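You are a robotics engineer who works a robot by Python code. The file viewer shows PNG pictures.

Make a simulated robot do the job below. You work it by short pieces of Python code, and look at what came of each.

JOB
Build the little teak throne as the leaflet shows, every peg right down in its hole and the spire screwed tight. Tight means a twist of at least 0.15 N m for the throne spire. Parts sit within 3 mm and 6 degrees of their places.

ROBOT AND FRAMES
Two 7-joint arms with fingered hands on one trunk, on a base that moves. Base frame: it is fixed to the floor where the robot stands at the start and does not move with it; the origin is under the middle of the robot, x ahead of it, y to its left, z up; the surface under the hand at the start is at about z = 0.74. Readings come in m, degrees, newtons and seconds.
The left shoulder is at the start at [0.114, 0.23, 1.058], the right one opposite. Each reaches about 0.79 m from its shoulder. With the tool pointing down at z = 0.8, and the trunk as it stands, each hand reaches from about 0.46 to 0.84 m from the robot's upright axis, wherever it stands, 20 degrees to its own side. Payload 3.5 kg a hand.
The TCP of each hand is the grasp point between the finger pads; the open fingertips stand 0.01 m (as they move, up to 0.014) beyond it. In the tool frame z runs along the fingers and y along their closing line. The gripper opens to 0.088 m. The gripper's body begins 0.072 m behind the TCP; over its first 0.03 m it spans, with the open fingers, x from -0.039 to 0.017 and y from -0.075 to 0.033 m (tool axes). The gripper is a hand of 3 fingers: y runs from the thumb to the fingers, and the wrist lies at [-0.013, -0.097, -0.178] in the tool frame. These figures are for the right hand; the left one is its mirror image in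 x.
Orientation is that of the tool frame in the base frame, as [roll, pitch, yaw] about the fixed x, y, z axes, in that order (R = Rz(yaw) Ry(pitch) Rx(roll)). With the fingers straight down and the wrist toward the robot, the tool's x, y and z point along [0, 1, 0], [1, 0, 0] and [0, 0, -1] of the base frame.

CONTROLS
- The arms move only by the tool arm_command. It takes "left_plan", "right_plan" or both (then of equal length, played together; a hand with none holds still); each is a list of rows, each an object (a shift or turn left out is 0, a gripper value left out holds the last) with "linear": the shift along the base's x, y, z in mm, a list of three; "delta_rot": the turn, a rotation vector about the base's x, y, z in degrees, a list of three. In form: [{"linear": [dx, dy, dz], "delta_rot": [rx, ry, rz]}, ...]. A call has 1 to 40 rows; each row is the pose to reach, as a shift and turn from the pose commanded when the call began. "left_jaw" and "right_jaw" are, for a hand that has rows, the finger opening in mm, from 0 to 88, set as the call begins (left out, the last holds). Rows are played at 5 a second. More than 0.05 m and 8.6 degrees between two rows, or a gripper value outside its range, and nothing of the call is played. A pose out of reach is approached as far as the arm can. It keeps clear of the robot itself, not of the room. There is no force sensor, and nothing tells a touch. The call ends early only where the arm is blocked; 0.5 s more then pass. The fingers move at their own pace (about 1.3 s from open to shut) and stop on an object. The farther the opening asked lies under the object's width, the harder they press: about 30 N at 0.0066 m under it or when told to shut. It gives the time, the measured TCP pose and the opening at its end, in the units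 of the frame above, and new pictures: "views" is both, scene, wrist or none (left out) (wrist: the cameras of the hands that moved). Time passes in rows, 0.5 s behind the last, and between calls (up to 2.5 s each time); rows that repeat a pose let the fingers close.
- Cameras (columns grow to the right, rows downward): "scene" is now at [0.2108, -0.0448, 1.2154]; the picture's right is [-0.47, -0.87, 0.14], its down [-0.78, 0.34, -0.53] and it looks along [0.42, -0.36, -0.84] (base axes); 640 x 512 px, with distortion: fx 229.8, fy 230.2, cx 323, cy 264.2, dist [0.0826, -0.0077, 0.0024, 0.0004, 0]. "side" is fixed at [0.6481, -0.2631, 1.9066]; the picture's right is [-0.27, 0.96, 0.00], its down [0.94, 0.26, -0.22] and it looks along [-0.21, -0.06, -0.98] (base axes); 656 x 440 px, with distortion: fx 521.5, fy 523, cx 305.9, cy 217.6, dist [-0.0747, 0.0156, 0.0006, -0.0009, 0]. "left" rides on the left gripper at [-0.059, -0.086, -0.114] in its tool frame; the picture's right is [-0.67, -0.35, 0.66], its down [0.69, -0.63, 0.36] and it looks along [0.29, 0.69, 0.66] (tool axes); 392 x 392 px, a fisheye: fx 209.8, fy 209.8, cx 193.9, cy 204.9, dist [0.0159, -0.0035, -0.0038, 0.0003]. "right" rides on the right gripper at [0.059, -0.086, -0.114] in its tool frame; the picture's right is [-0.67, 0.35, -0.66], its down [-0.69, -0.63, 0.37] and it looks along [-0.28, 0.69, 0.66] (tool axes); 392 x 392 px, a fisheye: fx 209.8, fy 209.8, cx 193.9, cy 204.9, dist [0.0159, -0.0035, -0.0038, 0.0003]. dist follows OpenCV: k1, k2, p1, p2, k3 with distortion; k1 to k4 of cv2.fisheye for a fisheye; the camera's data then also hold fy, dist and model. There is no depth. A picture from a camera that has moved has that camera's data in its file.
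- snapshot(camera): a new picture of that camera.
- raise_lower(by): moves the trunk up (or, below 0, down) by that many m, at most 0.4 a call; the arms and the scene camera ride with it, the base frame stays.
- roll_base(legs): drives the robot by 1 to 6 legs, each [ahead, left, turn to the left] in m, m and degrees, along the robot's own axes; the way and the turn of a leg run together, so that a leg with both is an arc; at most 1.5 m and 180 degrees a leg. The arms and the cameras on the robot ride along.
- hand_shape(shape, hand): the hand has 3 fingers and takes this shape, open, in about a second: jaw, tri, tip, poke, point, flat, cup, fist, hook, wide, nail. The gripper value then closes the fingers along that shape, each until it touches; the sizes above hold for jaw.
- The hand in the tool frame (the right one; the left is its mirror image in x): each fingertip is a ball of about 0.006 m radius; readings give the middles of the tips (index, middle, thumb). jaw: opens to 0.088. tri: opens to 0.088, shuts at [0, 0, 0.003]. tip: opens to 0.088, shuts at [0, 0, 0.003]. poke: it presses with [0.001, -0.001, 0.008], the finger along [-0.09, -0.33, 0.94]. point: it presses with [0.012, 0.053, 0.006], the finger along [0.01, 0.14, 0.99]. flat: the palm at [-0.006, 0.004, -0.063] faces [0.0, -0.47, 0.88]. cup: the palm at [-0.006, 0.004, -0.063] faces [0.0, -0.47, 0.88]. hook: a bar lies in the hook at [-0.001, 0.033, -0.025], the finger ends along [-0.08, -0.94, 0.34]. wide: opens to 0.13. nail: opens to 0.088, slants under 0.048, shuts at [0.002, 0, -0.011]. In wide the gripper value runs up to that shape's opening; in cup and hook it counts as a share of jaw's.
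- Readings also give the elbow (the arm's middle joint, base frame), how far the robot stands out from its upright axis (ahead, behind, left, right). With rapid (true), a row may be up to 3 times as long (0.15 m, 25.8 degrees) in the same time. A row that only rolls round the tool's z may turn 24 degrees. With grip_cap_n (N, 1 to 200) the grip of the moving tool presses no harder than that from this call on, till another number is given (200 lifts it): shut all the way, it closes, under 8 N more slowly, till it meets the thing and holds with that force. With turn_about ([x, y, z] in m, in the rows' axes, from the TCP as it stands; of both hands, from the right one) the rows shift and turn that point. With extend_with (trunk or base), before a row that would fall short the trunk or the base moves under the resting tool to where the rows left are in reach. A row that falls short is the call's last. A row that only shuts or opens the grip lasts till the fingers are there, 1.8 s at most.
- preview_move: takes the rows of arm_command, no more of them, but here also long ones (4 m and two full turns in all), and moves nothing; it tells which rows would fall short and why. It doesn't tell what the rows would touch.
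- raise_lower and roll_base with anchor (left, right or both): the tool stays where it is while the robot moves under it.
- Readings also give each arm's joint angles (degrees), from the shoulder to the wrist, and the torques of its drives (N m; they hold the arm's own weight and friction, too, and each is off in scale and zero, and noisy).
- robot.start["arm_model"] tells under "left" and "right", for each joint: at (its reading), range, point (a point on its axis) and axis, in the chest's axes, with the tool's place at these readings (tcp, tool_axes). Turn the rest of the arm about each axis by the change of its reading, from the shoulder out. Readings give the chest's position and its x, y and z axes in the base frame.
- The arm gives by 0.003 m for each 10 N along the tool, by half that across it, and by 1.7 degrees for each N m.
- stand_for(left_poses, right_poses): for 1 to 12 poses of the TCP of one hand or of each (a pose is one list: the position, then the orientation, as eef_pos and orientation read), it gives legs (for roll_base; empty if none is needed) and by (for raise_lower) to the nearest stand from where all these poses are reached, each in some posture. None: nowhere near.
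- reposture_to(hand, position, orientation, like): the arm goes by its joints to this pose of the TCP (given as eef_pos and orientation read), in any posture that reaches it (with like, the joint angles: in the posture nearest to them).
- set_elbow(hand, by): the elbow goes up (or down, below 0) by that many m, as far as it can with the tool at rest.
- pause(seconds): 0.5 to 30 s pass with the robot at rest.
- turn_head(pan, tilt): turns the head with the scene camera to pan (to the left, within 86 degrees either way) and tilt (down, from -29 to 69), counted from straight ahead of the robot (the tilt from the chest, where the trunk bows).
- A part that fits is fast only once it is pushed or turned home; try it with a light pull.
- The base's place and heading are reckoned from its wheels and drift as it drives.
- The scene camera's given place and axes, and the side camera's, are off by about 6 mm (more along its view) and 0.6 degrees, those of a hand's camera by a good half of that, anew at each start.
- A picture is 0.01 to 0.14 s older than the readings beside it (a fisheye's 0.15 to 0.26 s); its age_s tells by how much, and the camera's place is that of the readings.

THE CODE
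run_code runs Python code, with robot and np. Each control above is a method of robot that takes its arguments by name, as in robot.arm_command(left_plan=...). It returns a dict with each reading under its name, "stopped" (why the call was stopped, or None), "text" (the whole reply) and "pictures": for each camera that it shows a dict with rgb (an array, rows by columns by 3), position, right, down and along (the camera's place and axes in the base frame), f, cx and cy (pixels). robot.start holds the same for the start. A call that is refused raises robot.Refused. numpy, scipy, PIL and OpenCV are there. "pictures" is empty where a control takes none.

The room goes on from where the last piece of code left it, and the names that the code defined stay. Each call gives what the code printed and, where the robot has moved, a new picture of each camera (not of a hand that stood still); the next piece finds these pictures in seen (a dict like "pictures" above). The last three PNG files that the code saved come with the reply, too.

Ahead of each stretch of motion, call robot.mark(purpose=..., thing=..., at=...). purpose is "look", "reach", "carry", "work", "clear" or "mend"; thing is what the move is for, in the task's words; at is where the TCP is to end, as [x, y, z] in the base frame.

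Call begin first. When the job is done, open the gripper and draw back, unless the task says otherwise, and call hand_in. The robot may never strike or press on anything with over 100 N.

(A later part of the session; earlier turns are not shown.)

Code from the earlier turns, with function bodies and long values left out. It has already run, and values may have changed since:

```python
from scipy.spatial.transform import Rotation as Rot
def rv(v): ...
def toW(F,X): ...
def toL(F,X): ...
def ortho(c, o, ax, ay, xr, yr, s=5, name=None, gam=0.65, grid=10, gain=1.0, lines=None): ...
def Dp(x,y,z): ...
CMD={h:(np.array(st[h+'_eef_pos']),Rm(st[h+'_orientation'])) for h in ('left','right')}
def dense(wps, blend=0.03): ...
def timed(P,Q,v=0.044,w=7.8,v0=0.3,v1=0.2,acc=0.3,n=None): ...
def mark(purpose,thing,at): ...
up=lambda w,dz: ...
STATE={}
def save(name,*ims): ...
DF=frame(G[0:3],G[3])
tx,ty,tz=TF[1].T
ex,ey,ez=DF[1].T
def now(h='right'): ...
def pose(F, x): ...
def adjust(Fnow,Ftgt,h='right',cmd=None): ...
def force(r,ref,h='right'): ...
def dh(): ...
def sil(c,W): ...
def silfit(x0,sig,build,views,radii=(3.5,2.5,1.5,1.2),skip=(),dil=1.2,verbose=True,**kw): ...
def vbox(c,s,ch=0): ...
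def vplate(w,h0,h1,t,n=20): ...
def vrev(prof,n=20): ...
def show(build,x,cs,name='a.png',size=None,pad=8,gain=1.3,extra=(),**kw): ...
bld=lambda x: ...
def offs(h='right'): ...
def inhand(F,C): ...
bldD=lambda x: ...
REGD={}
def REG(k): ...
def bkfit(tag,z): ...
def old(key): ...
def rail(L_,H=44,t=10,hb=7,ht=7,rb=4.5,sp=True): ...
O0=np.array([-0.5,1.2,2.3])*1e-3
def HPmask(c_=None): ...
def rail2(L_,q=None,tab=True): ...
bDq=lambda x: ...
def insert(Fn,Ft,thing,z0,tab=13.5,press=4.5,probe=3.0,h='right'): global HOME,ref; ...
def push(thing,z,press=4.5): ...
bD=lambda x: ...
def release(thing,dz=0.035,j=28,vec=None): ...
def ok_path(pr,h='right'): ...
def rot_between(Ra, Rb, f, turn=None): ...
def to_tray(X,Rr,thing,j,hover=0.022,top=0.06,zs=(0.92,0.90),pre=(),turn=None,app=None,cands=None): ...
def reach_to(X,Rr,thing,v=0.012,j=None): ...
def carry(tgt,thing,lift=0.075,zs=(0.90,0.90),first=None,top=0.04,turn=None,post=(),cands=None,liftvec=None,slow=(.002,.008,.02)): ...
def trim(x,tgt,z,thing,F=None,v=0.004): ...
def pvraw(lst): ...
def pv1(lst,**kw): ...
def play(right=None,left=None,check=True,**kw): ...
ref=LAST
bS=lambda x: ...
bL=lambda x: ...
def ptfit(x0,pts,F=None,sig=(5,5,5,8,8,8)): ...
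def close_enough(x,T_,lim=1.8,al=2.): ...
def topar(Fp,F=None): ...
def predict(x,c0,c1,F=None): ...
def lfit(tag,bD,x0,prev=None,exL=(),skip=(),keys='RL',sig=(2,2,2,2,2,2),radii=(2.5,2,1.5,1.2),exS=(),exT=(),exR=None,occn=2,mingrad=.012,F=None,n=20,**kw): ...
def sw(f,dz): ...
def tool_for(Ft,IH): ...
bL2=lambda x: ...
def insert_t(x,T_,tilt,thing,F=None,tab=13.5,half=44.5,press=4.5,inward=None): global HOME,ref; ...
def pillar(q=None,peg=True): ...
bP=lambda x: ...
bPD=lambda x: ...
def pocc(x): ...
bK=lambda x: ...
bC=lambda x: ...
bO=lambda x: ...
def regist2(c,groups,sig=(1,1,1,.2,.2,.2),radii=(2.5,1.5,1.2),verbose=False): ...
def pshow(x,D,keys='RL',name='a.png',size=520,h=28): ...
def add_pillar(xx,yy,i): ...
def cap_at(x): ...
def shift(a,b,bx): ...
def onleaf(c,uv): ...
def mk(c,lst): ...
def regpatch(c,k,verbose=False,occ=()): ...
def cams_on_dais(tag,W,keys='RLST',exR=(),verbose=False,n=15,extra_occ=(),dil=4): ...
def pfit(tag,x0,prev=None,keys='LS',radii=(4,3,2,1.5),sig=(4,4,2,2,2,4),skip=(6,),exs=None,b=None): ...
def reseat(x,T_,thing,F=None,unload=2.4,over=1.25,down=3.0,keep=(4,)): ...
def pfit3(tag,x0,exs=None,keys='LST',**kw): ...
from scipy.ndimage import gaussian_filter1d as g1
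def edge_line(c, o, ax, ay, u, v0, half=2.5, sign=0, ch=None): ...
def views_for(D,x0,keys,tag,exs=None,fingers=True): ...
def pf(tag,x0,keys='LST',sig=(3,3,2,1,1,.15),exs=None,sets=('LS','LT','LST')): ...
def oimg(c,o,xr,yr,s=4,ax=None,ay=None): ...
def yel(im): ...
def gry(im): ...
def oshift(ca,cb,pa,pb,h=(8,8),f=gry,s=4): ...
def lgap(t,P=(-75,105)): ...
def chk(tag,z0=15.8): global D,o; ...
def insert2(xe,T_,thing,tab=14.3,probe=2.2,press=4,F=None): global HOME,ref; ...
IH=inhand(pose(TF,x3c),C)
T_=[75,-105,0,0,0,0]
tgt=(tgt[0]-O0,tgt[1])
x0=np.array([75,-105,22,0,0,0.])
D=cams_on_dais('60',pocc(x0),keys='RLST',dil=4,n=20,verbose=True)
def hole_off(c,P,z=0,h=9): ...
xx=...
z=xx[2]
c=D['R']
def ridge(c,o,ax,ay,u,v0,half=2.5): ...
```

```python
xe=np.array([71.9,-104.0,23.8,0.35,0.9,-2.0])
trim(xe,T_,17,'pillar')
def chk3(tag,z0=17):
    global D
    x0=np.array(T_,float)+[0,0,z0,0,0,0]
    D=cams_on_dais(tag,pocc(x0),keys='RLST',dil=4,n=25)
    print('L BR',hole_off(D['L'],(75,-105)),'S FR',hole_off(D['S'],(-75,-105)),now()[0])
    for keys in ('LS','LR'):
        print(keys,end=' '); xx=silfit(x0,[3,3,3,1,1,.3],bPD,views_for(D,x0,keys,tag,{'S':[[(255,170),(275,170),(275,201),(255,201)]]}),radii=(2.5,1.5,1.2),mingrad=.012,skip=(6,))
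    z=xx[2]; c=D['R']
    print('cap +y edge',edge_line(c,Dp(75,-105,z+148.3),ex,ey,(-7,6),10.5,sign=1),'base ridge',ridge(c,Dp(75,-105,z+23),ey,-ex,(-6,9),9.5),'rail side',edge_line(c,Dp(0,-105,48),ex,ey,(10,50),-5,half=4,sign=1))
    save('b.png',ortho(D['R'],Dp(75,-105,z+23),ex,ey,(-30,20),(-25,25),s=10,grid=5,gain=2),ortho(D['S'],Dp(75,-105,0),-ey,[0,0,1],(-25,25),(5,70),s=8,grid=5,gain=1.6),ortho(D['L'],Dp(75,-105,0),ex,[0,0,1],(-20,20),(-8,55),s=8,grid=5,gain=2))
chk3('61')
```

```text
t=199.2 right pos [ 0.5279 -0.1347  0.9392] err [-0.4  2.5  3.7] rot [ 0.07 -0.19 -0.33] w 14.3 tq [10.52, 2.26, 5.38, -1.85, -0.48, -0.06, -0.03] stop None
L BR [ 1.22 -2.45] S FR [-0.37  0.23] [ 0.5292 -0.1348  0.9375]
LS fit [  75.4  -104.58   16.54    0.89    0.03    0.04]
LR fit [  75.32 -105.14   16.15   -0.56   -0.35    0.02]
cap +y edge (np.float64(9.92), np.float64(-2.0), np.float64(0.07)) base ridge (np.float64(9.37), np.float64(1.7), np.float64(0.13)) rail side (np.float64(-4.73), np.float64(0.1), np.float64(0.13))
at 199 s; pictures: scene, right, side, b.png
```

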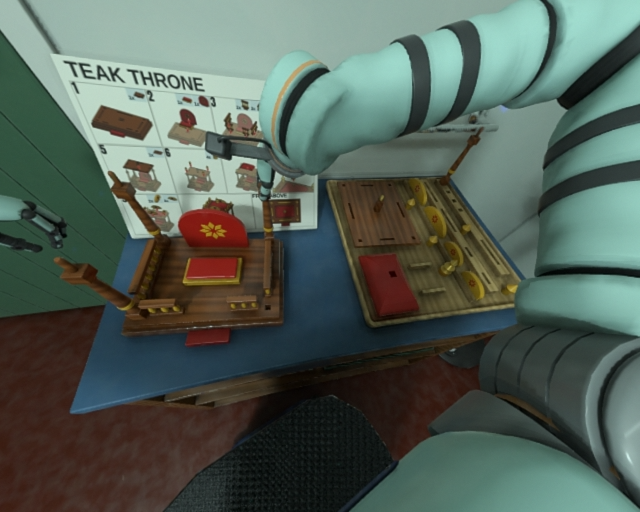

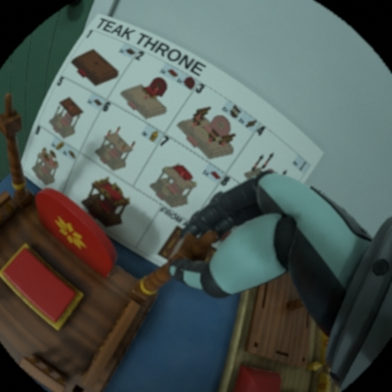

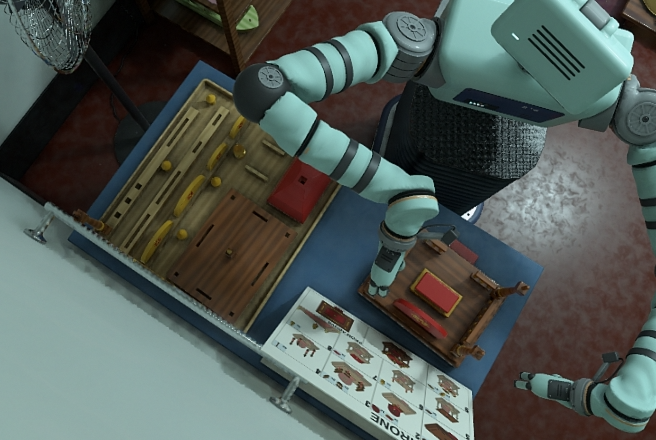

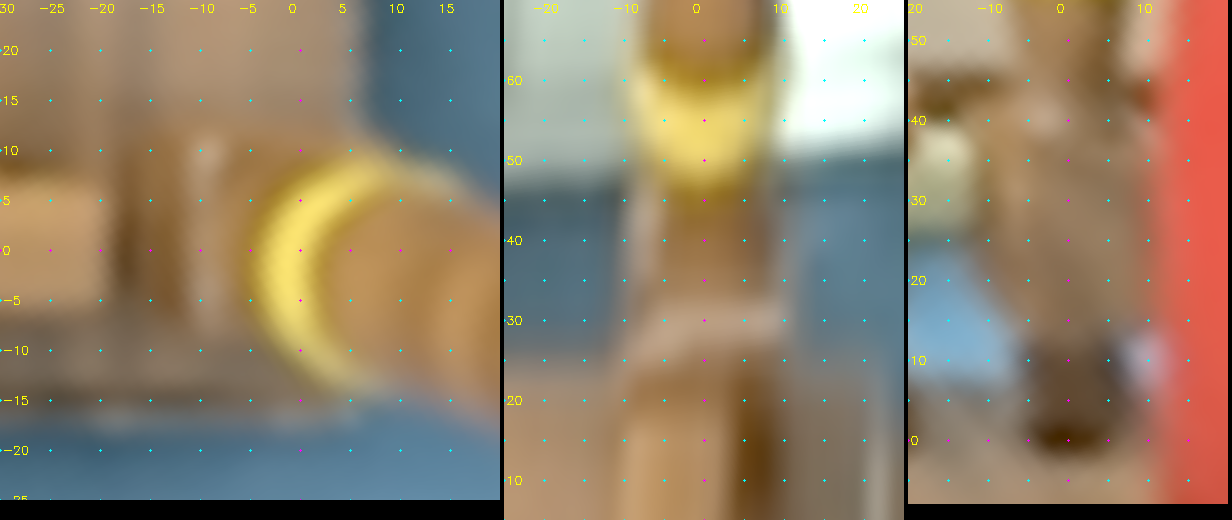

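```python
ok=insert2(np.array([75.55,-104.9,15.9,0.2,-0.1,0]),T_,'pillar',probe=3)
print(ok,now()[0])
D=cams_on_dais('62',pocc(T_),keys='RLST',dil=4,n=15)
x0=np.array(T_,float)+[0,0,0 if ok else 14,0,0,0]
xx=silfit(x0,[3,3,3,1,1,.3],bPD,views_for(D,x0,'LS','62',{'S':[[(255,170),(275,170),(275,206),(255,206)]]}),radii=(2.5,1.5,1.2),mingrad=.012,skip=(6,7))
save('b.png',ortho(D['S'],Dp(75,-105,0),-ey,[0,0,1],(-25,25),(-8,65),s=8,grid=5,gain=1.6),ortho(D['L'],Dp(75,-105,0),ex,[0,0,1],(-20,20),(-8,65),s=8,grid=5,gain=2))
```

```text
t=200.3 right pos [ 0.5288 -0.1355  0.9367] err [0.6 1.2 5.8] rot [-0.22 -0.09 -0.3 ] w 14.2 tq [8.35, 1.65, 3.02, -0.83, 0.28, 0.0, -0.06] stop None
probe F [-1.46 -0.72 -5.84 -0.02 -0.11 -0.14] dz 2.1
BLOCKED
False [ 0.5293 -0.1353  0.9366]
fit [  74.82 -104.81   14.86    0.66    0.14    0.03]
at 200 s; pictures: scene, side, b.png
```

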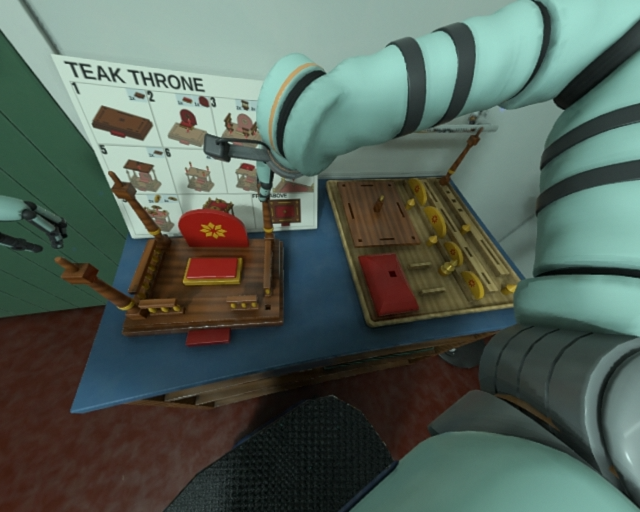

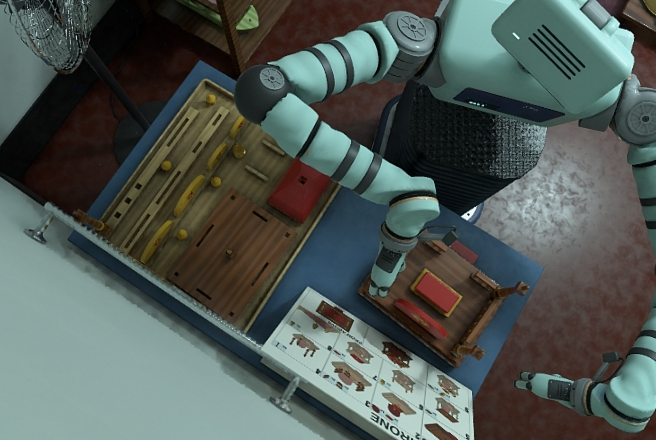

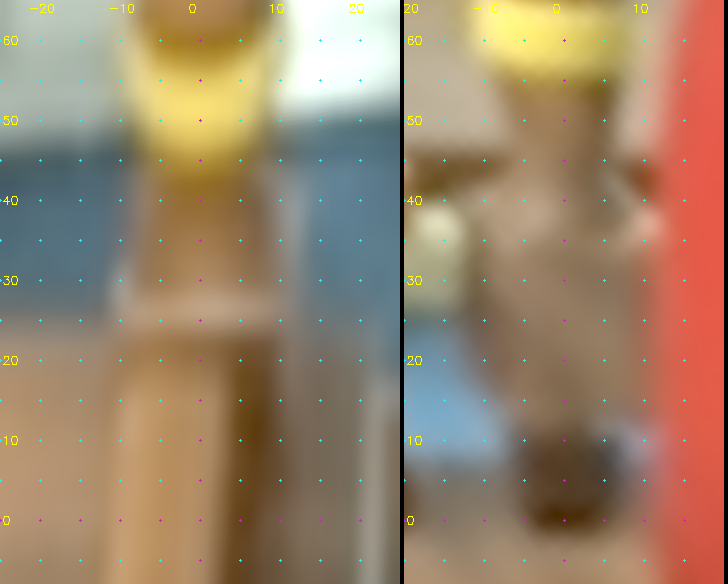

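```python
def vimg(c,o,ax,xr,zr,s=4): return oimg(c,o,xr,zr,s,ax,np.array([0,0,1.]))
ims=[]
for t in ('60','61','62'):
    c=REGD['L'+t][1]; ims.append(ortho(c,Dp(75,-105,0),ex,[0,0,1],(-16,16),(-8,28),s=15,grid=4,gain=2.5,gam=.8))
    for zr in ((-1,1),(4,6),(7.5,9.5),(13,16)):
        p=vimg(c,Dp(75,-105,0),ex,(-12,12.5),zr,s=1)[...,2].mean(0); print(t,zr,p.round(0).astype(int).tolist())
save('a.png',*ims)
# differential R and S, ring
for t,z in (('60',23.8),('62',14.5)):
    print(t,'R rail end',oshift(REGD['R61'][1],REGD['R'+t][1],Dp(52,-105,48),Dp(52,-105,48),(5,10)),'ring',oshift(REGD['R61'][1],REGD['R'+t][1],Dp(71,-105,16.2+46),Dp(71,-105,z+46),(8,12),yel))
```

```text
60 (-1, 1) [36, 37, 39, 39, 39, 37, 33, 25, 16, 10, 7, 7, 7, 7, 9, 12, 18, 24, 29, 33, 35, 35, 33, 30, 26]
60 (4, 6) [38, 39, 40, 42, 44, 43, 41, 41, 41, 40, 40, 40, 40, 40, 40, 40, 41, 42, 42, 41, 41, 40, 38, 36, 32]
60 (7.5, 9.5) [65, 64, 60, 53, 45, 38, 33, 30, 28, 28, 28, 29, 33, 39, 46, 54, 59, 61, 63, 64, 65, 64, 61, 55, 47]
60 (13, 16) [70, 59, 47, 37, 28, 23, 21, 20, 20, 20, 20, 21, 22, 26, 36, 52, 69, 82, 90, 91, 90, 86, 79, 68, 55]
61 (-1, 1) [39, 40, 40, 38, 36, 32, 28, 21, 14, 6, 3, 2, 2, 3, 4, 6, 10, 15, 19, 24, 25, 26, 26, 25, 24]
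61 (4, 6) [36, 36, 38, 39, 40, 38, 32, 25, 19, 15, 11, 10, 10, 10, 11, 11, 11, 11, 14, 17, 22, 26, 30, 31, 31]
61 (7.5, 9.5) [65, 66, 68, 67, 61, 51, 38, 26, 18, 14, 12, 11, 11, 11, 11, 12, 11, 13, 19, 28, 41, 51, 55, 52, 45]
61 (13, 16) [88, 86, 81, 73, 63, 53, 43, 35, 28, 24, 22, 22, 22, 22, 21, 21, 22, 25, 29, 33, 35, 37, 38, 36, 32]
62 (-1, 1) [32, 33, 34, 34, 33, 32, 29, 22, 14, 7, 5, 4, 4, 4, 5, 6, 9, 14, 19, 23, 26, 27, 27, 25, 23]
62 (4, 6) [34, 34, 34, 34, 32, 27, 21, 16, 12, 9, 8, 7, 7, 7, 8, 9, 9, 11, 16, 21, 26, 30, 31, 31, 30]
62 (7.5, 9.5) [62, 62, 60, 57, 49, 38, 27, 18, 13, 10, 8, 7, 8, 8, 9, 10, 12, 15, 23, 32, 42, 48, 48, 44, 37]
62 (13, 16) [79, 73, 66, 58, 49, 42, 36, 31, 28, 25, 23, 22, 21, 21, 22, 24, 27, 30, 31, 32, 31, 29, 28, 27, 25]
60 R rail end (array([ 0.4 , -0.22], dtype=float32), 0.979) ring (array([-2.46,  0.49], dtype=float32), 0.995)
62 R rail end (array([-0.06, -0.4 ], dtype=float32), 0.99) ring (array([ 0.25, -1.29], dtype=float32), 0.993)
at 200 s; pictures: a.png
```

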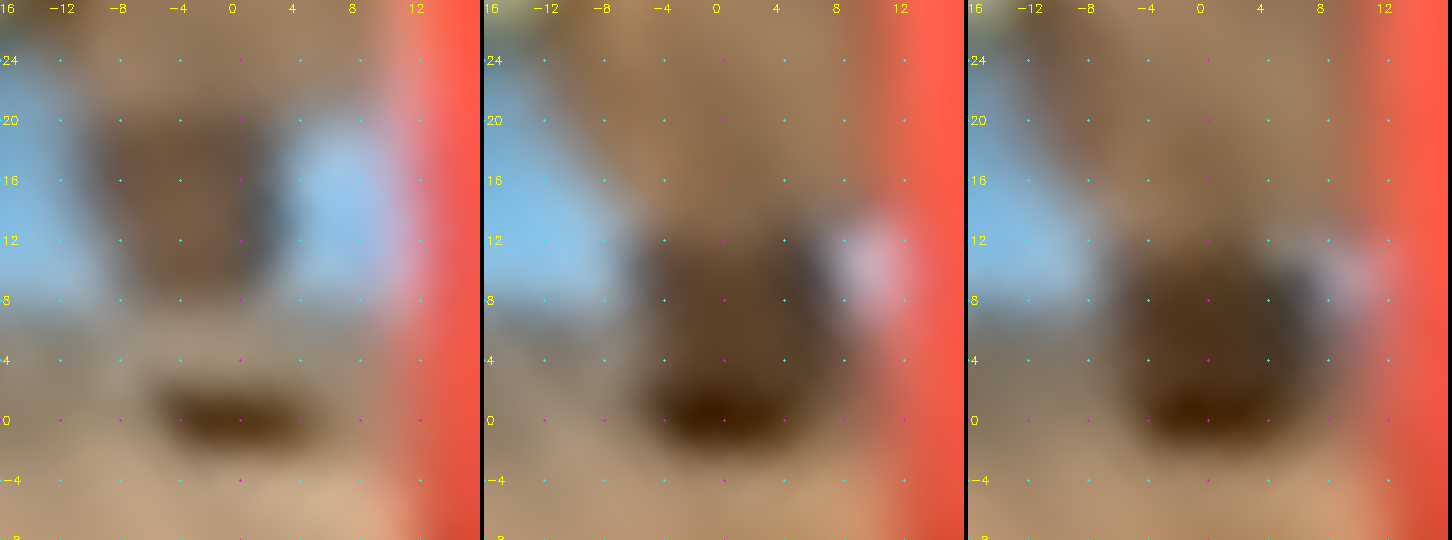

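```python
c0=CMD['right']; w=(c0[0]+[0,0,.0048]-ex*0.0007+ey*0.0004,c0[1]); mark('mend','pillar',w[0])
r=play(right=[up(c0,.004),w]); print(force(r,ref))
def pegx(t,P=(75,-105),zr=(7.5,9.5)):
    c=REGD['L'+t][1]; p=vimg(c,Dp(*P,0),ex,(-12,12.5),zr,s=4)[...,2].mean(0); u=np.arange(-12,12.5,.25); lo=p[36:60].min()
    l=p[:8].mean(); r_=p[80:92].max(); xl=np.interp(-(l+lo)/2,-p[8:44],u[8:44]); i=80+p[80:92].argmax(); xr=np.interp((r_+lo)/2,p[60:i],u[60:i]); return round(xl,2),round(xr,2),round((xl+xr)/2,2)
def ringy(t,P,z,k='S'):
    c=REGD[k+t][1]; im=vimg(c,Dp(*P,0),ey,(-16,16),(z+36,z+44),s=4); w=np.clip(yel(im)-.55*yel(im).max(),0,None).sum(0); u=np.arange(-16,16,.25); return round((w*u).sum()/w.sum(),2)
chk3('63',16)
for t,z in (('60',23.8),('61',16.3),('62',14.6),('63',16)): print(t,pegx(t),pegx(t,zr=(4,6)),ringy(t,(75,-105),z))
for t,z in (('63',16),):
    print(t,'R rail end',oshift(REGD['R61'][1],REGD['R'+t][1],Dp(52,-105,48),Dp(52,-105,48),(5,10)),'ring',oshift(REGD['R61'][1],REGD['R'+t][1],Dp(71,-105,16.2+46),Dp(71,-105,z+46),(8,12),yel))
```

```text
t=200.9 right pos [ 0.5274 -0.1346  0.9362] err [-0.3  1.5  0.5] rot [-0.22 -0.09 -0.3 ] w 14.2 tq [11.14, 1.61, 5.31, -1.58, -0.53, -0.12, 0.03] stop None
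[-0.79  1.46 -0.23 -0.26 -0.22 -0.25]
L BR [ 1.48 -3.06] S FR [-0.54  0.35] [ 0.5292 -0.1343  0.9356]
LS fit [  74.81 -104.82   15.02    0.37    0.16    0.03]
LR fit [  74.92 -106.15   14.81   -0.73   -0.09    0.  ]
cap +y edge (np.float64(9.48), np.float64(-2.8), np.float64(0.07)) base ridge (np.float64(9.28), np.float64(1.8), np.float64(0.12)) rail side (np.float64(-5.0), np.float64(0.4), np.float64(0.11))
60 (np.float64(-8.18), np.float64(3.0), np.float64(-2.59)) (np.float64(-1.25), np.float64(3.0), np.float64(0.88)) 2.48
61 (np.float64(-6.13), np.float64(7.32), np.float64(0.6)) (np.float64(-4.8), np.float64(7.68), np.float64(1.44)) 0.21
62 (np.float64(-6.76), np.float64(6.58), np.float64(-0.09)) (np.float64(-5.92), np.float64(6.64), np.float64(0.36)) -0.16
63 (np.float64(-6.71), np.float64(5.98), np.float64(-0.36)) (np.float64(-5.86), np.float64(6.46), np.float64(0.3)) 0.06
63 R rail end (array([-0.05, -0.31], dtype=float32), 0.987) ring (array([-0.27, -1.37], dtype=float32), 0.995)
at 201 s; pictures: scene, side, b.png
```

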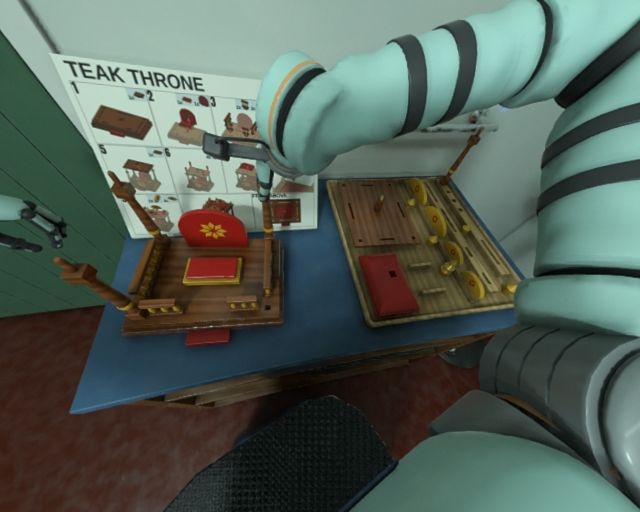

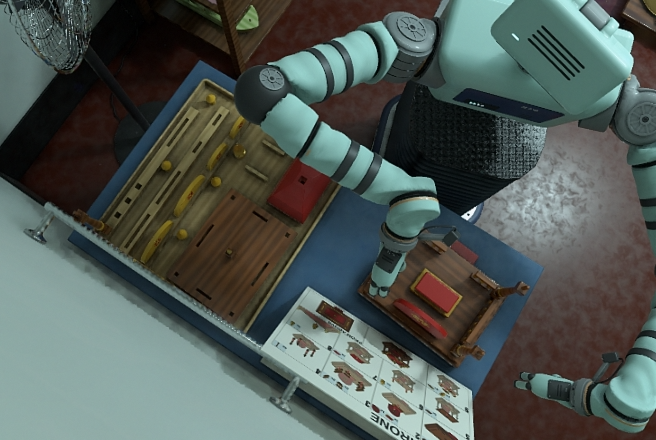

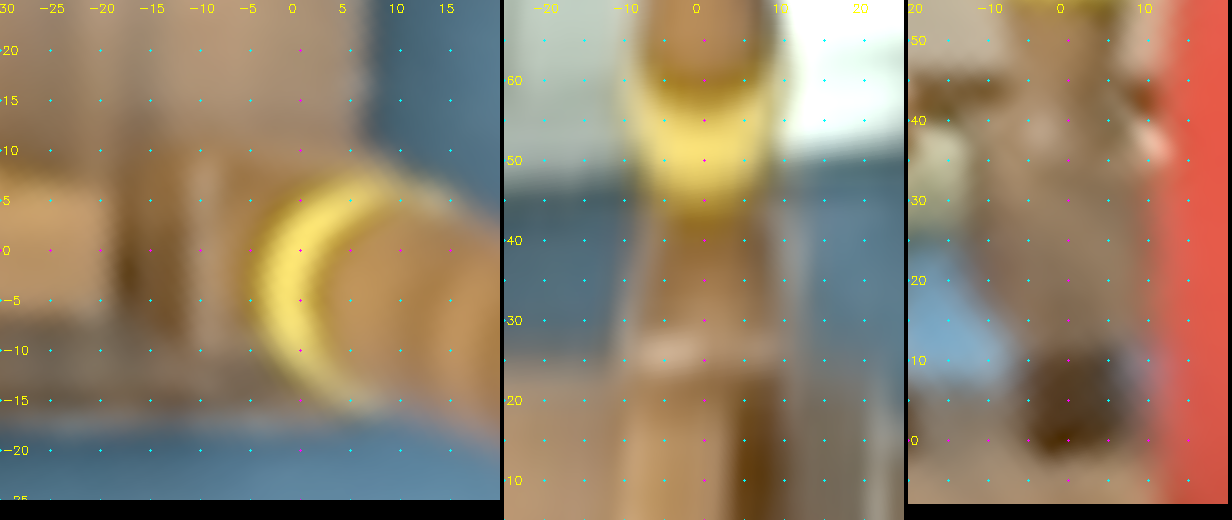

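```python
c0=CMD['right']; sh=-ex*0.0003+ey*0.0012; w=(c0[0]+sh+[0,0,.0003],c0[1]); mark('mend','pillar',w[0])
r=play(right=[(c0[0]+sh*.6+[0,0,.003],c0[1]),(c0[0]+sh+[0,0,.002],c0[1]),w]); print(force(r,ref))
chk3('64',16)
for t,z in (('63',14.8),('64',16)): 
    print(t,pegx(t),pegx(t,zr=(4,6)),ringy(t,(75,-105),z))
    print(t,'R rail end',oshift(REGD['R61'][1],REGD['R'+t][1],Dp(52,-105,48),Dp(52,-105,48),(5,10)),'ring',oshift(REGD['R61'][1],REGD['R'+t][1],Dp(71,-105,16.2+46),Dp(71,-105,z+46),(8,12),yel))
```

```text
t=201.7 right pos [ 0.5276 -0.1342  0.9377] err [-0.3  0.7  1.7] rot [-0.22 -0.09 -0.3 ] w 14.2 tq [10.41, 1.55, 5.26, -1.6, -0.49, -0.05, 0.03] stop None
[-0.21  1.59 -1.13 -0.2  -0.19 -0.21]
L BR [ 1.13 -2.85] S FR [-0.49  0.26] [ 0.5286 -0.1335  0.9384]
LS fit [  74.31 -104.11   17.72    0.36    0.35    0.04]
LR fit [  74.79 -106.28   17.43   -1.23   -0.09   -0.  ]
cap +y edge (np.float64(10.51), np.float64(-3.5), np.float64(0.08)) base ridge (np.float64(10.24), np.float64(2.1), np.float64(0.1)) rail side (np.float64(-4.9), np.float64(0.1), np.float64(0.19))
63 (np.float64(-6.71), np.float64(5.98), np.float64(-0.36)) (np.float64(-5.86), np.float64(6.46), np.float64(0.3)) 0.05
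63 R rail end (array([-0.05, -0.31], dtype=float32), 0.987) ring (array([ 0.13, -1.53], dtype=float32), 0.996)
64 (np.float64(-6.84), np.float64(5.86), np.float64(-0.49)) (np.float64(-4.85), np.float64(5.68), np.float64(0.42)) 0.94
64 R rail end (array([-0.31, -0.56], dtype=float32), 0.992) ring (array([-0.28, -0.68], dtype=float32), 0.997)
at 202 s; pictures: scene, side, b.png
```

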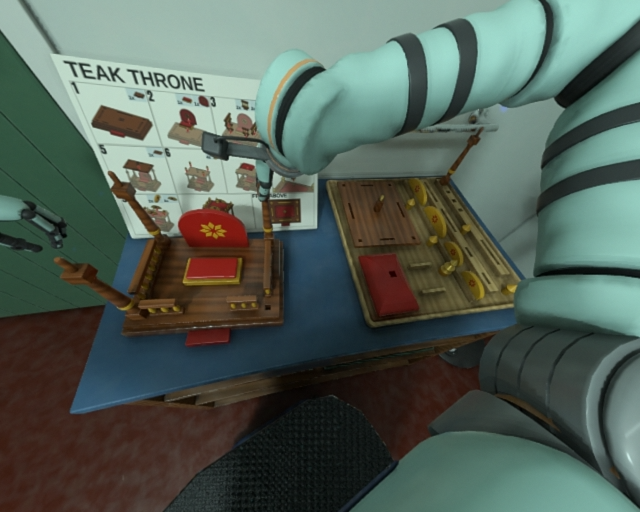

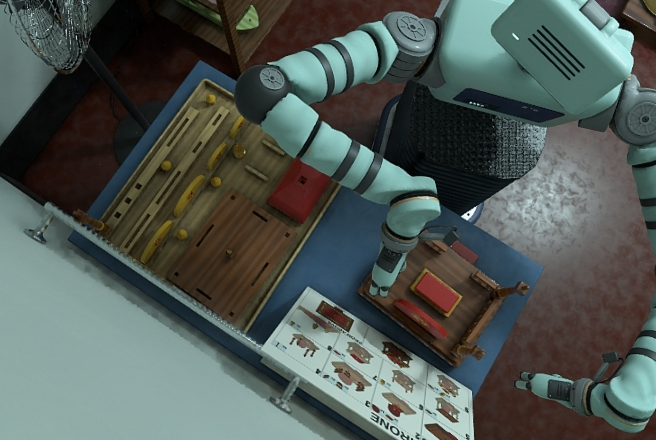

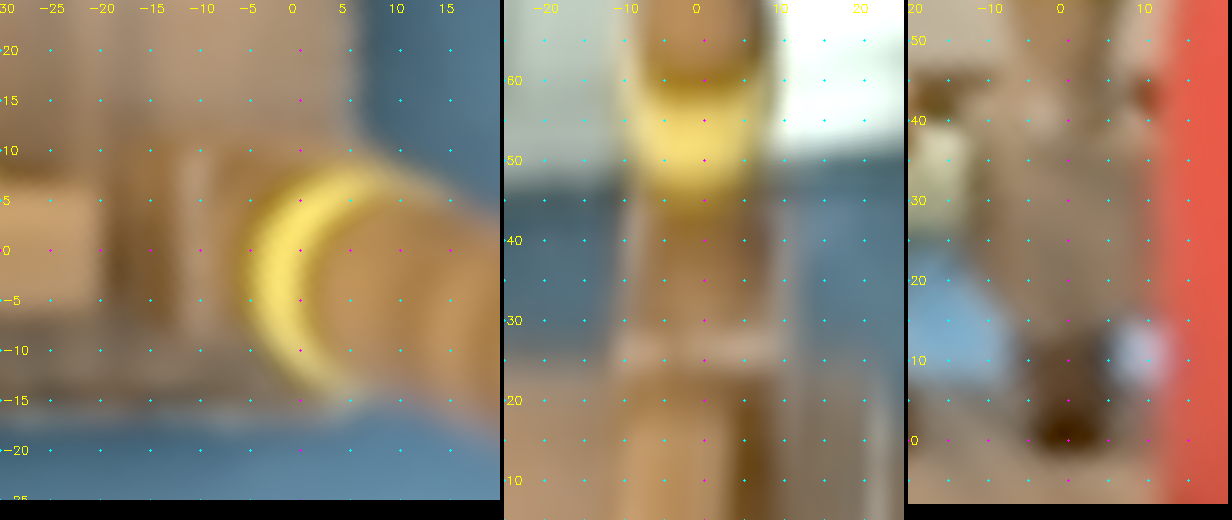

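```python
ok=insert2(np.array([75.05,-105.05,16.2,0,0,0]),T_,'pillar',probe=3.3)
print(ok,now()[0])
tag='65';D=cams_on_dais(tag,pocc(T_),keys='RLST',dil=4,n=15)
x0=np.array(T_,float)+[0,0,0 if ok else 14,0,0,0]
xx=silfit(x0,[3,3,3,1,1,.3],bPD,views_for(D,x0,'LS',tag,{'S':[[(255,170),(275,170),(275,206),(255,206)]]}),radii=(2.5,1.5,1.2),mingrad=.012,skip=(6,7)); z=xx[2]
print(pegx(tag),pegx(tag,zr=(4,6)),ringy(tag,(75,-105),z),'R rail end',oshift(REGD['R61'][1],REGD['R'+tag][1],Dp(52,-105,48),Dp(52,-105,48),(5,10)),'ring',oshift(REGD['R61'][1],REGD['R'+tag][1],Dp(71,-105,16.2+46),Dp(71,-105,z+46),(8,12),yel))
save('b.png',ortho(D['S'],Dp(75,-105,0),-ey,[0,0,1],(-25,25),(-8,65),s=8,grid=5,gain=1.6),ortho(D['L'],Dp(75,-105,0),ex,[0,0,1],(-20,20),(-8,65),s=8,grid=5,gain=2))
```

```text
t=202.8 right pos [ 0.5271 -0.1335  0.9359] err [-0.8  1.3  5.1] rot [-0.29 -0.28 -0.25] w 14.3 tq [6.77, 0.72, 2.52, -0.96, 0.29, 0.22, -0.15] stop None
probe F [ 1.7  -0.34 -8.31  0.1   0.19  0.18] dz 3.4
BLOCKED
False [ 0.5274 -0.1312  0.9349]
fit [  78.27 -102.93   14.7     0.46   -2.29    0.04]
(np.float64(-2.0), np.float64(10.48), np.float64(4.24)) (np.float64(-1.25), np.float64(10.44), np.float64(4.59)) 2.59 R rail end (array([0.26, 0.15], dtype=float32), 0.908) ring (array([1.2 , 0.83], dtype=float32), 0.991)
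at 203 s; pictures: scene, side, b.png
```

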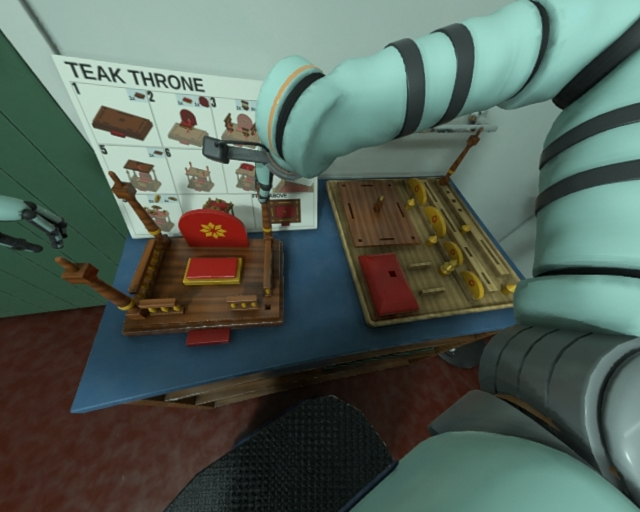

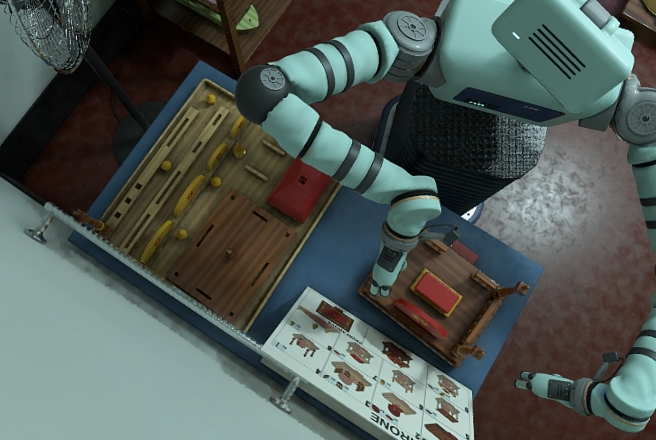

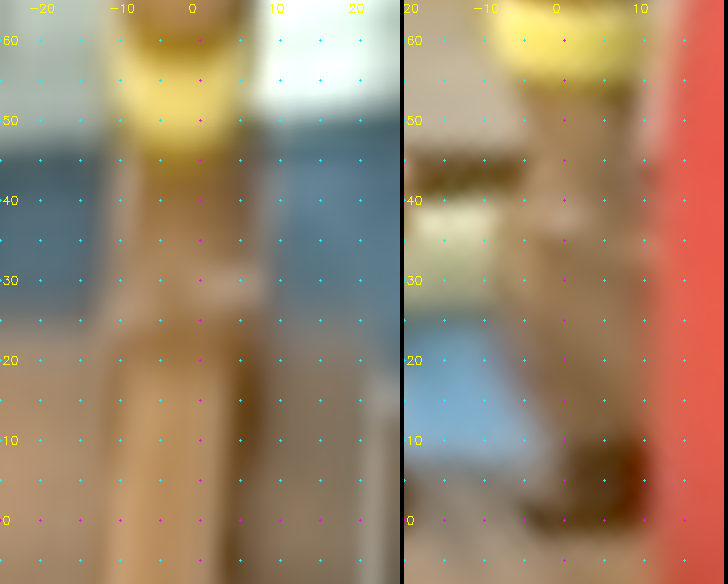

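```python
ims=[]
for t,z in (('61',16.2),('64',17.4),('65',14.6)):
    c=REGD['R'+t][1]
    ims.append(ortho(c,Dp(75,-105,z+148.3),ex,ey,(-20,16),(-16,20),s=14,grid=4,gain=2,gam=.8))
save('a.png',*ims)
ims=[]
for t,z in (('61',16.2),('64',17.4),('65',14.6)):
    c=REGD['R'+t][1]
    ims.append(ortho(c,Dp(75,-105,z+23),ex,ey,(-24,12),(-18,18),s=14,grid=4,gain=3,gam=1.2))
save('b.png',*ims)
for t in ('59','60','61','62','63','64','65'): print(t,(np.array(STATE[t][0]['right_fingertips'])*1000).round(1).tolist())
for t in ('45','49','50','51','53','54','55'): print(t,(np.array(STATE[t][0]['right_fingertips'])*1000).round(1).tolist())
print(toL(DF,c.p)*1000)
```

```text
59 [[5.0, 13.4, 3.3], [-9.0, 13.0, 3.2], [0.4, -14.3, 2.1]]
60 [[5.0, 13.4, 3.3], [-8.3, 14.0, 3.0], [0.1, -12.9, 1.5]]
61 [[5.0, 13.4, 3.3], [-8.3, 14.0, 3.0], [0.1, -12.9, 1.5]]
62 [[4.0, 14.5, 2.9], [-9.4, 13.2, 3.0], [0.1, -12.9, 1.5]]
63 [[4.0, 14.5, 2.9], [-9.4, 13.2, 3.0], [0.1, -12.9, 1.5]]
64 [[4.4, 13.3, 2.9], [-9.4, 13.2, 3.0], [0.1, -12.9, 1.5]]
65 [[7.1, 12.9, 2.2], [-9.4, 13.2, 3.0], [0.3, -14.2, 2.5]]
45 [[4.9, 11.2, 4.2], [-8.8, 12.3, 2.7], [1.0, -14.9, 1.7]]
49 [[4.9, 11.2, 4.2], [-8.8, 12.3, 2.7], [0.1, -15.5, 1.9]]
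50 [[4.0, 10.9, 3.6], [-8.8, 12.3, 2.7], [0.1, -15.5, 1.9]]
51 [[4.1, 11.5, 4.1], [-8.8, 12.3, 2.7], [0.1, -15.5, 1.9]]
53 [[3.7, 12.3, 3.8], [-8.8, 12.3, 2.7], [0.1, -15.5, 1.9]]
54 [[4.3, 10.1, 3.9], [-8.8, 12.3, 2.7], [-0.7, -14.8, 1.7]]
55 [[4.3, 10.1, 3.9], [-8.8, 12.3, 2.7], [-0.7, -14.8, 1.7]]
[ -7.5417 -71.682  275.4046]
at 203 s; pictures: a.png, b.png
```

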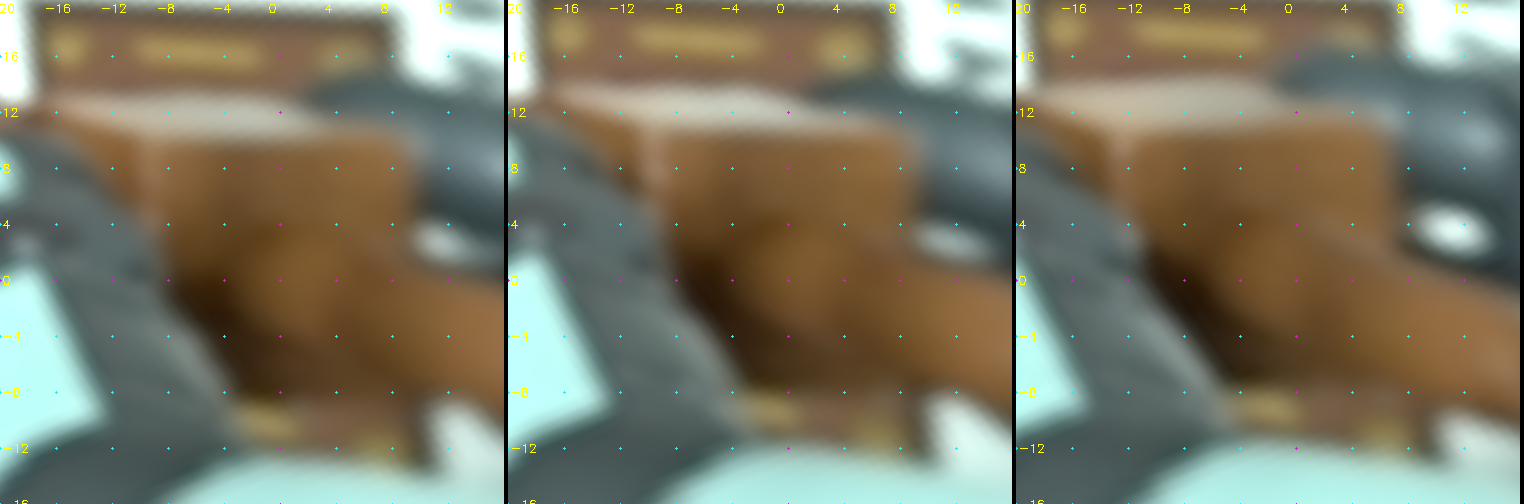

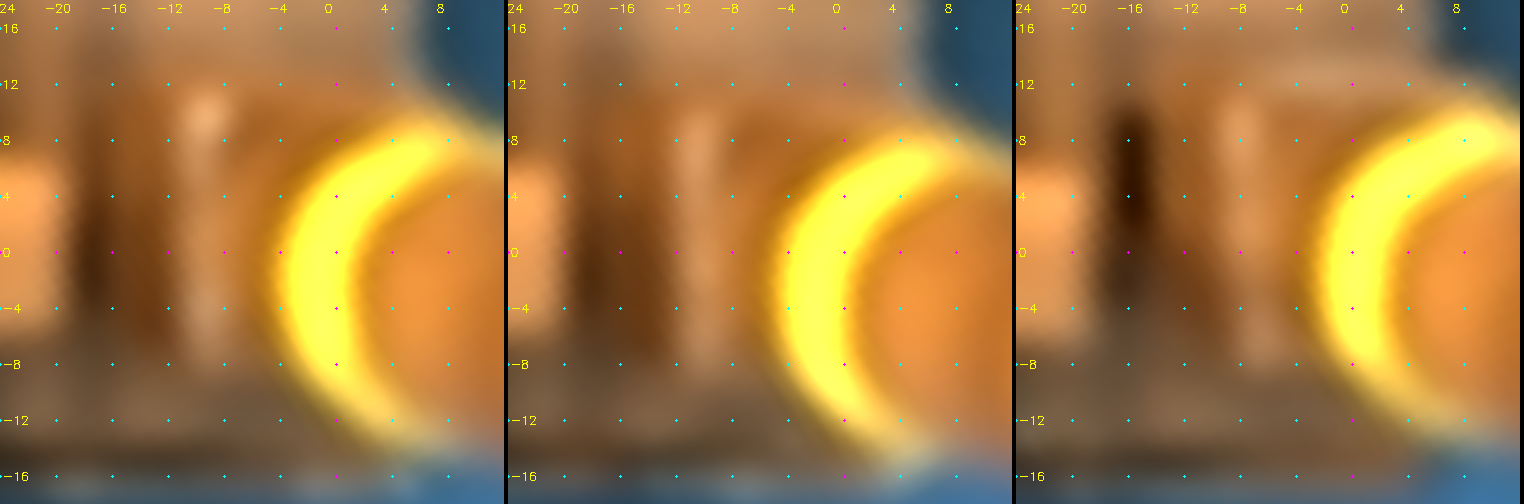

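```python
c=REGD['R65'][1]
print('cap',edge_line(c,Dp(72,-105,14.6+148.3),ex,ey,(-7,6),11.3,sign=1),'ridge',ridge(c,Dp(75,-105,14.6+23),ey,-ex,(-6,9),7.3))
TAB=14.5
def tip_pose(T_,d,z,tilt,tab=TAB,F=None):
    # part pose whose peg-tip centre lies at hole+d (mm), z over the rim, tilted by rotation vector tilt (deg, frame axes)
    F=F or DF; Rr=rv(np.radians(tilt)) if False else Rot.from_rotvec(tilt,degrees=True).as_matrix()
    P0=pose(F,T_); Rw=F[1]@Rr@F[1].T
    tip=P0[0]+F[1]@np.array([d[0],d[1],z])/1000
    return (tip+Rw@P0[1][:,2]*tab/1000,Rw@P0[1])
xe=np.array([78.6,-103.8,14.6-3.4,0.3,-2.2,4.8])   # z: where it would hang without the rim
Fn=pose(DF,xe); Ft=tip_pose(T_,(1.5,1.5),4.0,[4,-4,0]); w=adjust(Fn,Ft)
mark('mend','pillar',w[0]); c0=CMD['right']
pr=[up(c0,.006)]+timed(*dense([up(c0,.006),up(w,.001)]),v=.006,w=3,v0=.6,v1=.3)+[w]
r=play(right=pr); print(len(pr),force(r,ref))
x0=topar(DF,Ft) if 'topar' in globals() else None; print(x0)
tag='66'; D=cams_on_dais(tag,pocc(x0),keys='RLST',dil=4,n=25)
for keys in ('LS','LR'):
    print(keys,end=' '); xx=silfit(x0,[3,3,3,2,2,.3],bPD,views_for(D,x0,keys,tag,{'S':[[(255,170),(285,170),(285,201),(255,201)]]}),radii=(3,2.5,1.5,1.2),mingrad=.012,skip=(6,))
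    print('   tip',(toL(DF,toW(pose(DF,xx),[0,0,-TAB/1000]))*1000).round(2))
show(bPD,xx,[D[k] for k in 'RLS'],name='a.png',size=520,extra=dh()[:4])
z=xx[2]
save('b.png',ortho(D['R'],Dp(75,-105,z+23),ex,ey,(-24,12),(-18,18),s=14,grid=4,gain=3,gam=1.2),ortho(D['R'],Dp(75-10,-105-10,z+148.3),ex,ey,(-20,16),(-16,20),s=14,grid=4,gain=2,gam=.8),ortho(D['L'],Dp(75,-105,0),ex,[0,0,1],(-16,16),(-8,28),s=14,grid=4,gain=2.5,gam=.8))
```

```text
cap (np.float64(10.79), np.float64(1.5), np.float64(0.06)) ridge (np.float64(7.26), np.float64(5.0), np.float64(0.11))
t=204.5 right pos [ 0.5162 -0.1395  0.9401] err [-1.1  1.3  2.5] rot [-0.3  -0.12  0.12] w 14.2 tq [10.21, 1.63, 5.06, -1.91, -0.53, -0.13, -0.03] stop None
7 [ 1.21 -0.25 -0.4  -0.03  0.11  0.06]
[-76.8445 103.1555 -20.3624  -4.       4.       0.    ]
LS fit [-76.84 103.38 -22.35  -3.74   4.91  -0.  ]
   tip [-78.08 102.44 -36.76]
LR fit [-78.67 104.47 -21.34  -3.92   3.63  -0.  ]
   tip [-79.58 103.48 -35.78]
at 205 s; pictures: scene, right, side, a.png, b.png
```

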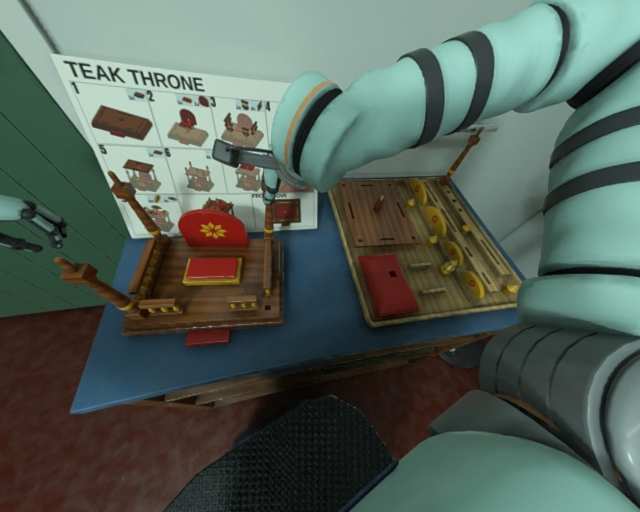

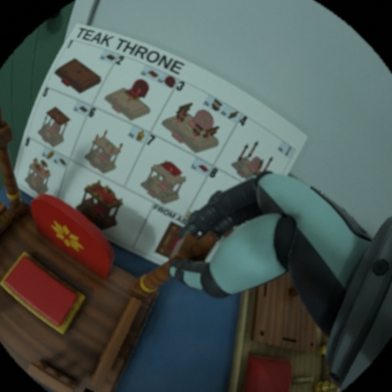

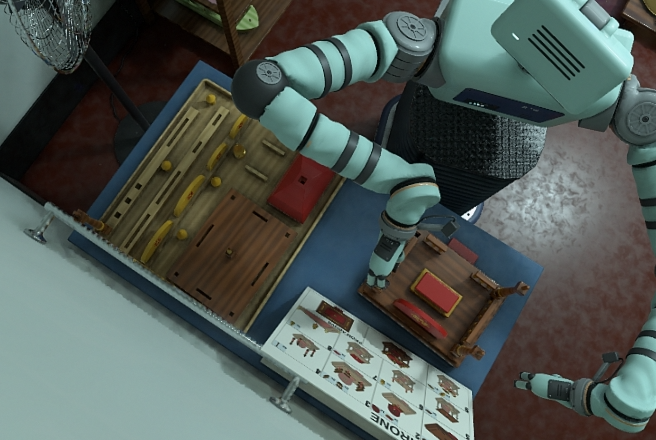

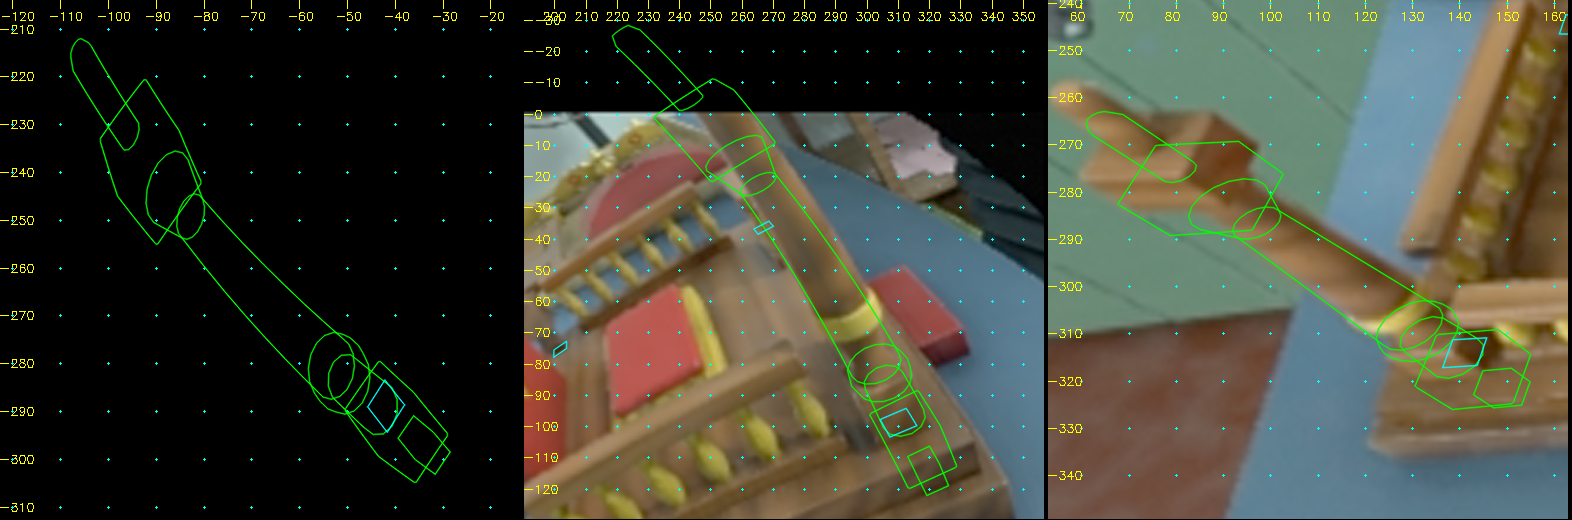

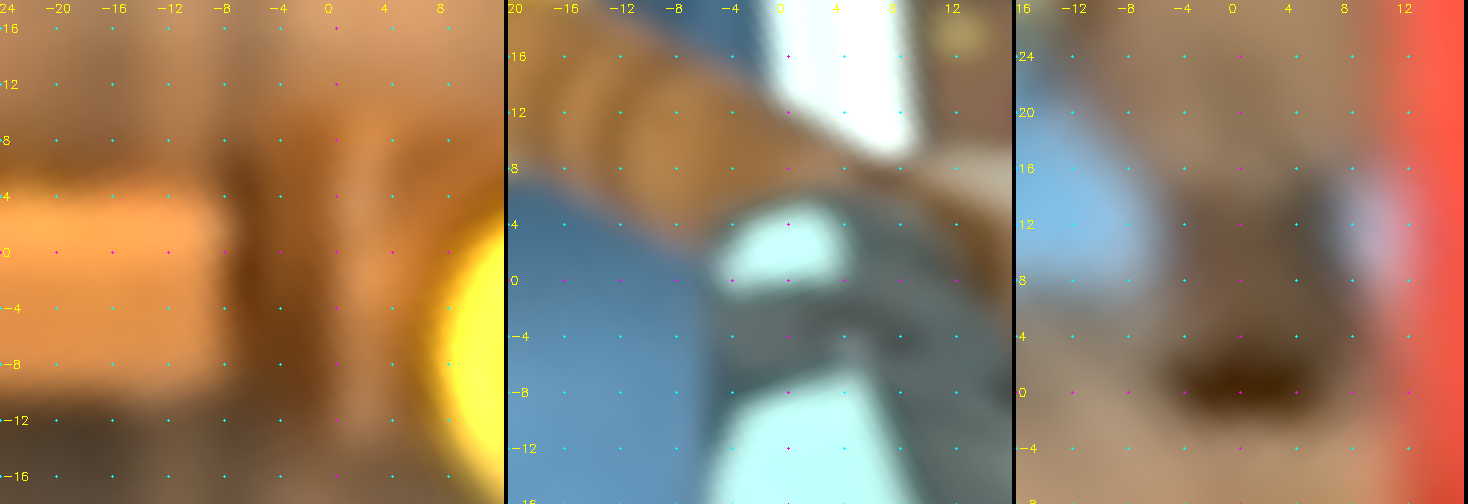

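```python
x0=topar(Ft,DF); print(x0)
def tipof(x): return (toL(DF,toW(pose(DF,x),[0,0,-TAB/1000]))*1000).round(2)
def pmeas(tag,x0,sets=('LS','LR'),exs={'S':[[(255,170),(285,170),(285,201),(255,201)]]},yaw=.3):
    global D,xx
    D=cams_on_dais(tag,pocc(x0),keys='RLST',dil=4,n=25); out={}
    for keys in sets:
        print(keys,end=' '); xx=silfit(x0,[3,3,3,2,2,yaw],bPD,views_for(D,x0,keys,tag,exs),radii=(3,2.5,1.5,1.2),mingrad=.012,skip=(6,)); out[keys]=xx
        print('   tip',tipof(xx)-np.r_[T_[:2],0])
    return out
o=pmeas('66',x0)
show(bPD,xx,[D[k] for k in 'RLS'],name='a.png',size=520,extra=dh()[:4])
z=xx[2]; c=D['R']; Pc=toW(pose(DF,xx),[0,0,.1483]); Pb=toW(pose(DF,xx),[0,0,.023]); Rp=pose(DF,xx)[1]
print('cap',edge_line(c,Pc,Rp[:,0],Rp[:,1],(-7,6),9.8,sign=1),'ridge',ridge(c,Pb,Rp[:,1],-Rp[:,0],(-6,9),9.5),pegx('66'))
save('b.png',ortho(c,Pb,Rp[:,0],Rp[:,1],(-24,12),(-18,18),s=14,grid=4,gain=3,gam=1.2),ortho(c,Pc,Rp[:,0],Rp[:,1],(-20,16),(-16,20),s=14,grid=4,gain=2,gam=.8))
```

```text
[  75.4894 -104.5106   18.4294    4.       -4.       -0.    ]
LS fit [  74.78 -103.78   18.56    3.98   -3.58   -0.  ]
   tip [0.68 2.22 4.13]
LR fit [  74.84 -103.82   18.59    3.48   -3.75   -0.01]
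   tip [0.78 2.06 4.15]
cap (np.float64(8.79), np.float64(-2.7), np.float64(0.05)) ridge (np.float64(9.51), np.float64(1.2), np.float64(0.09)) (np.float64(-5.69), np.float64(7.82), np.float64(1.06))
at 205 s; pictures: a.png, b.png
```

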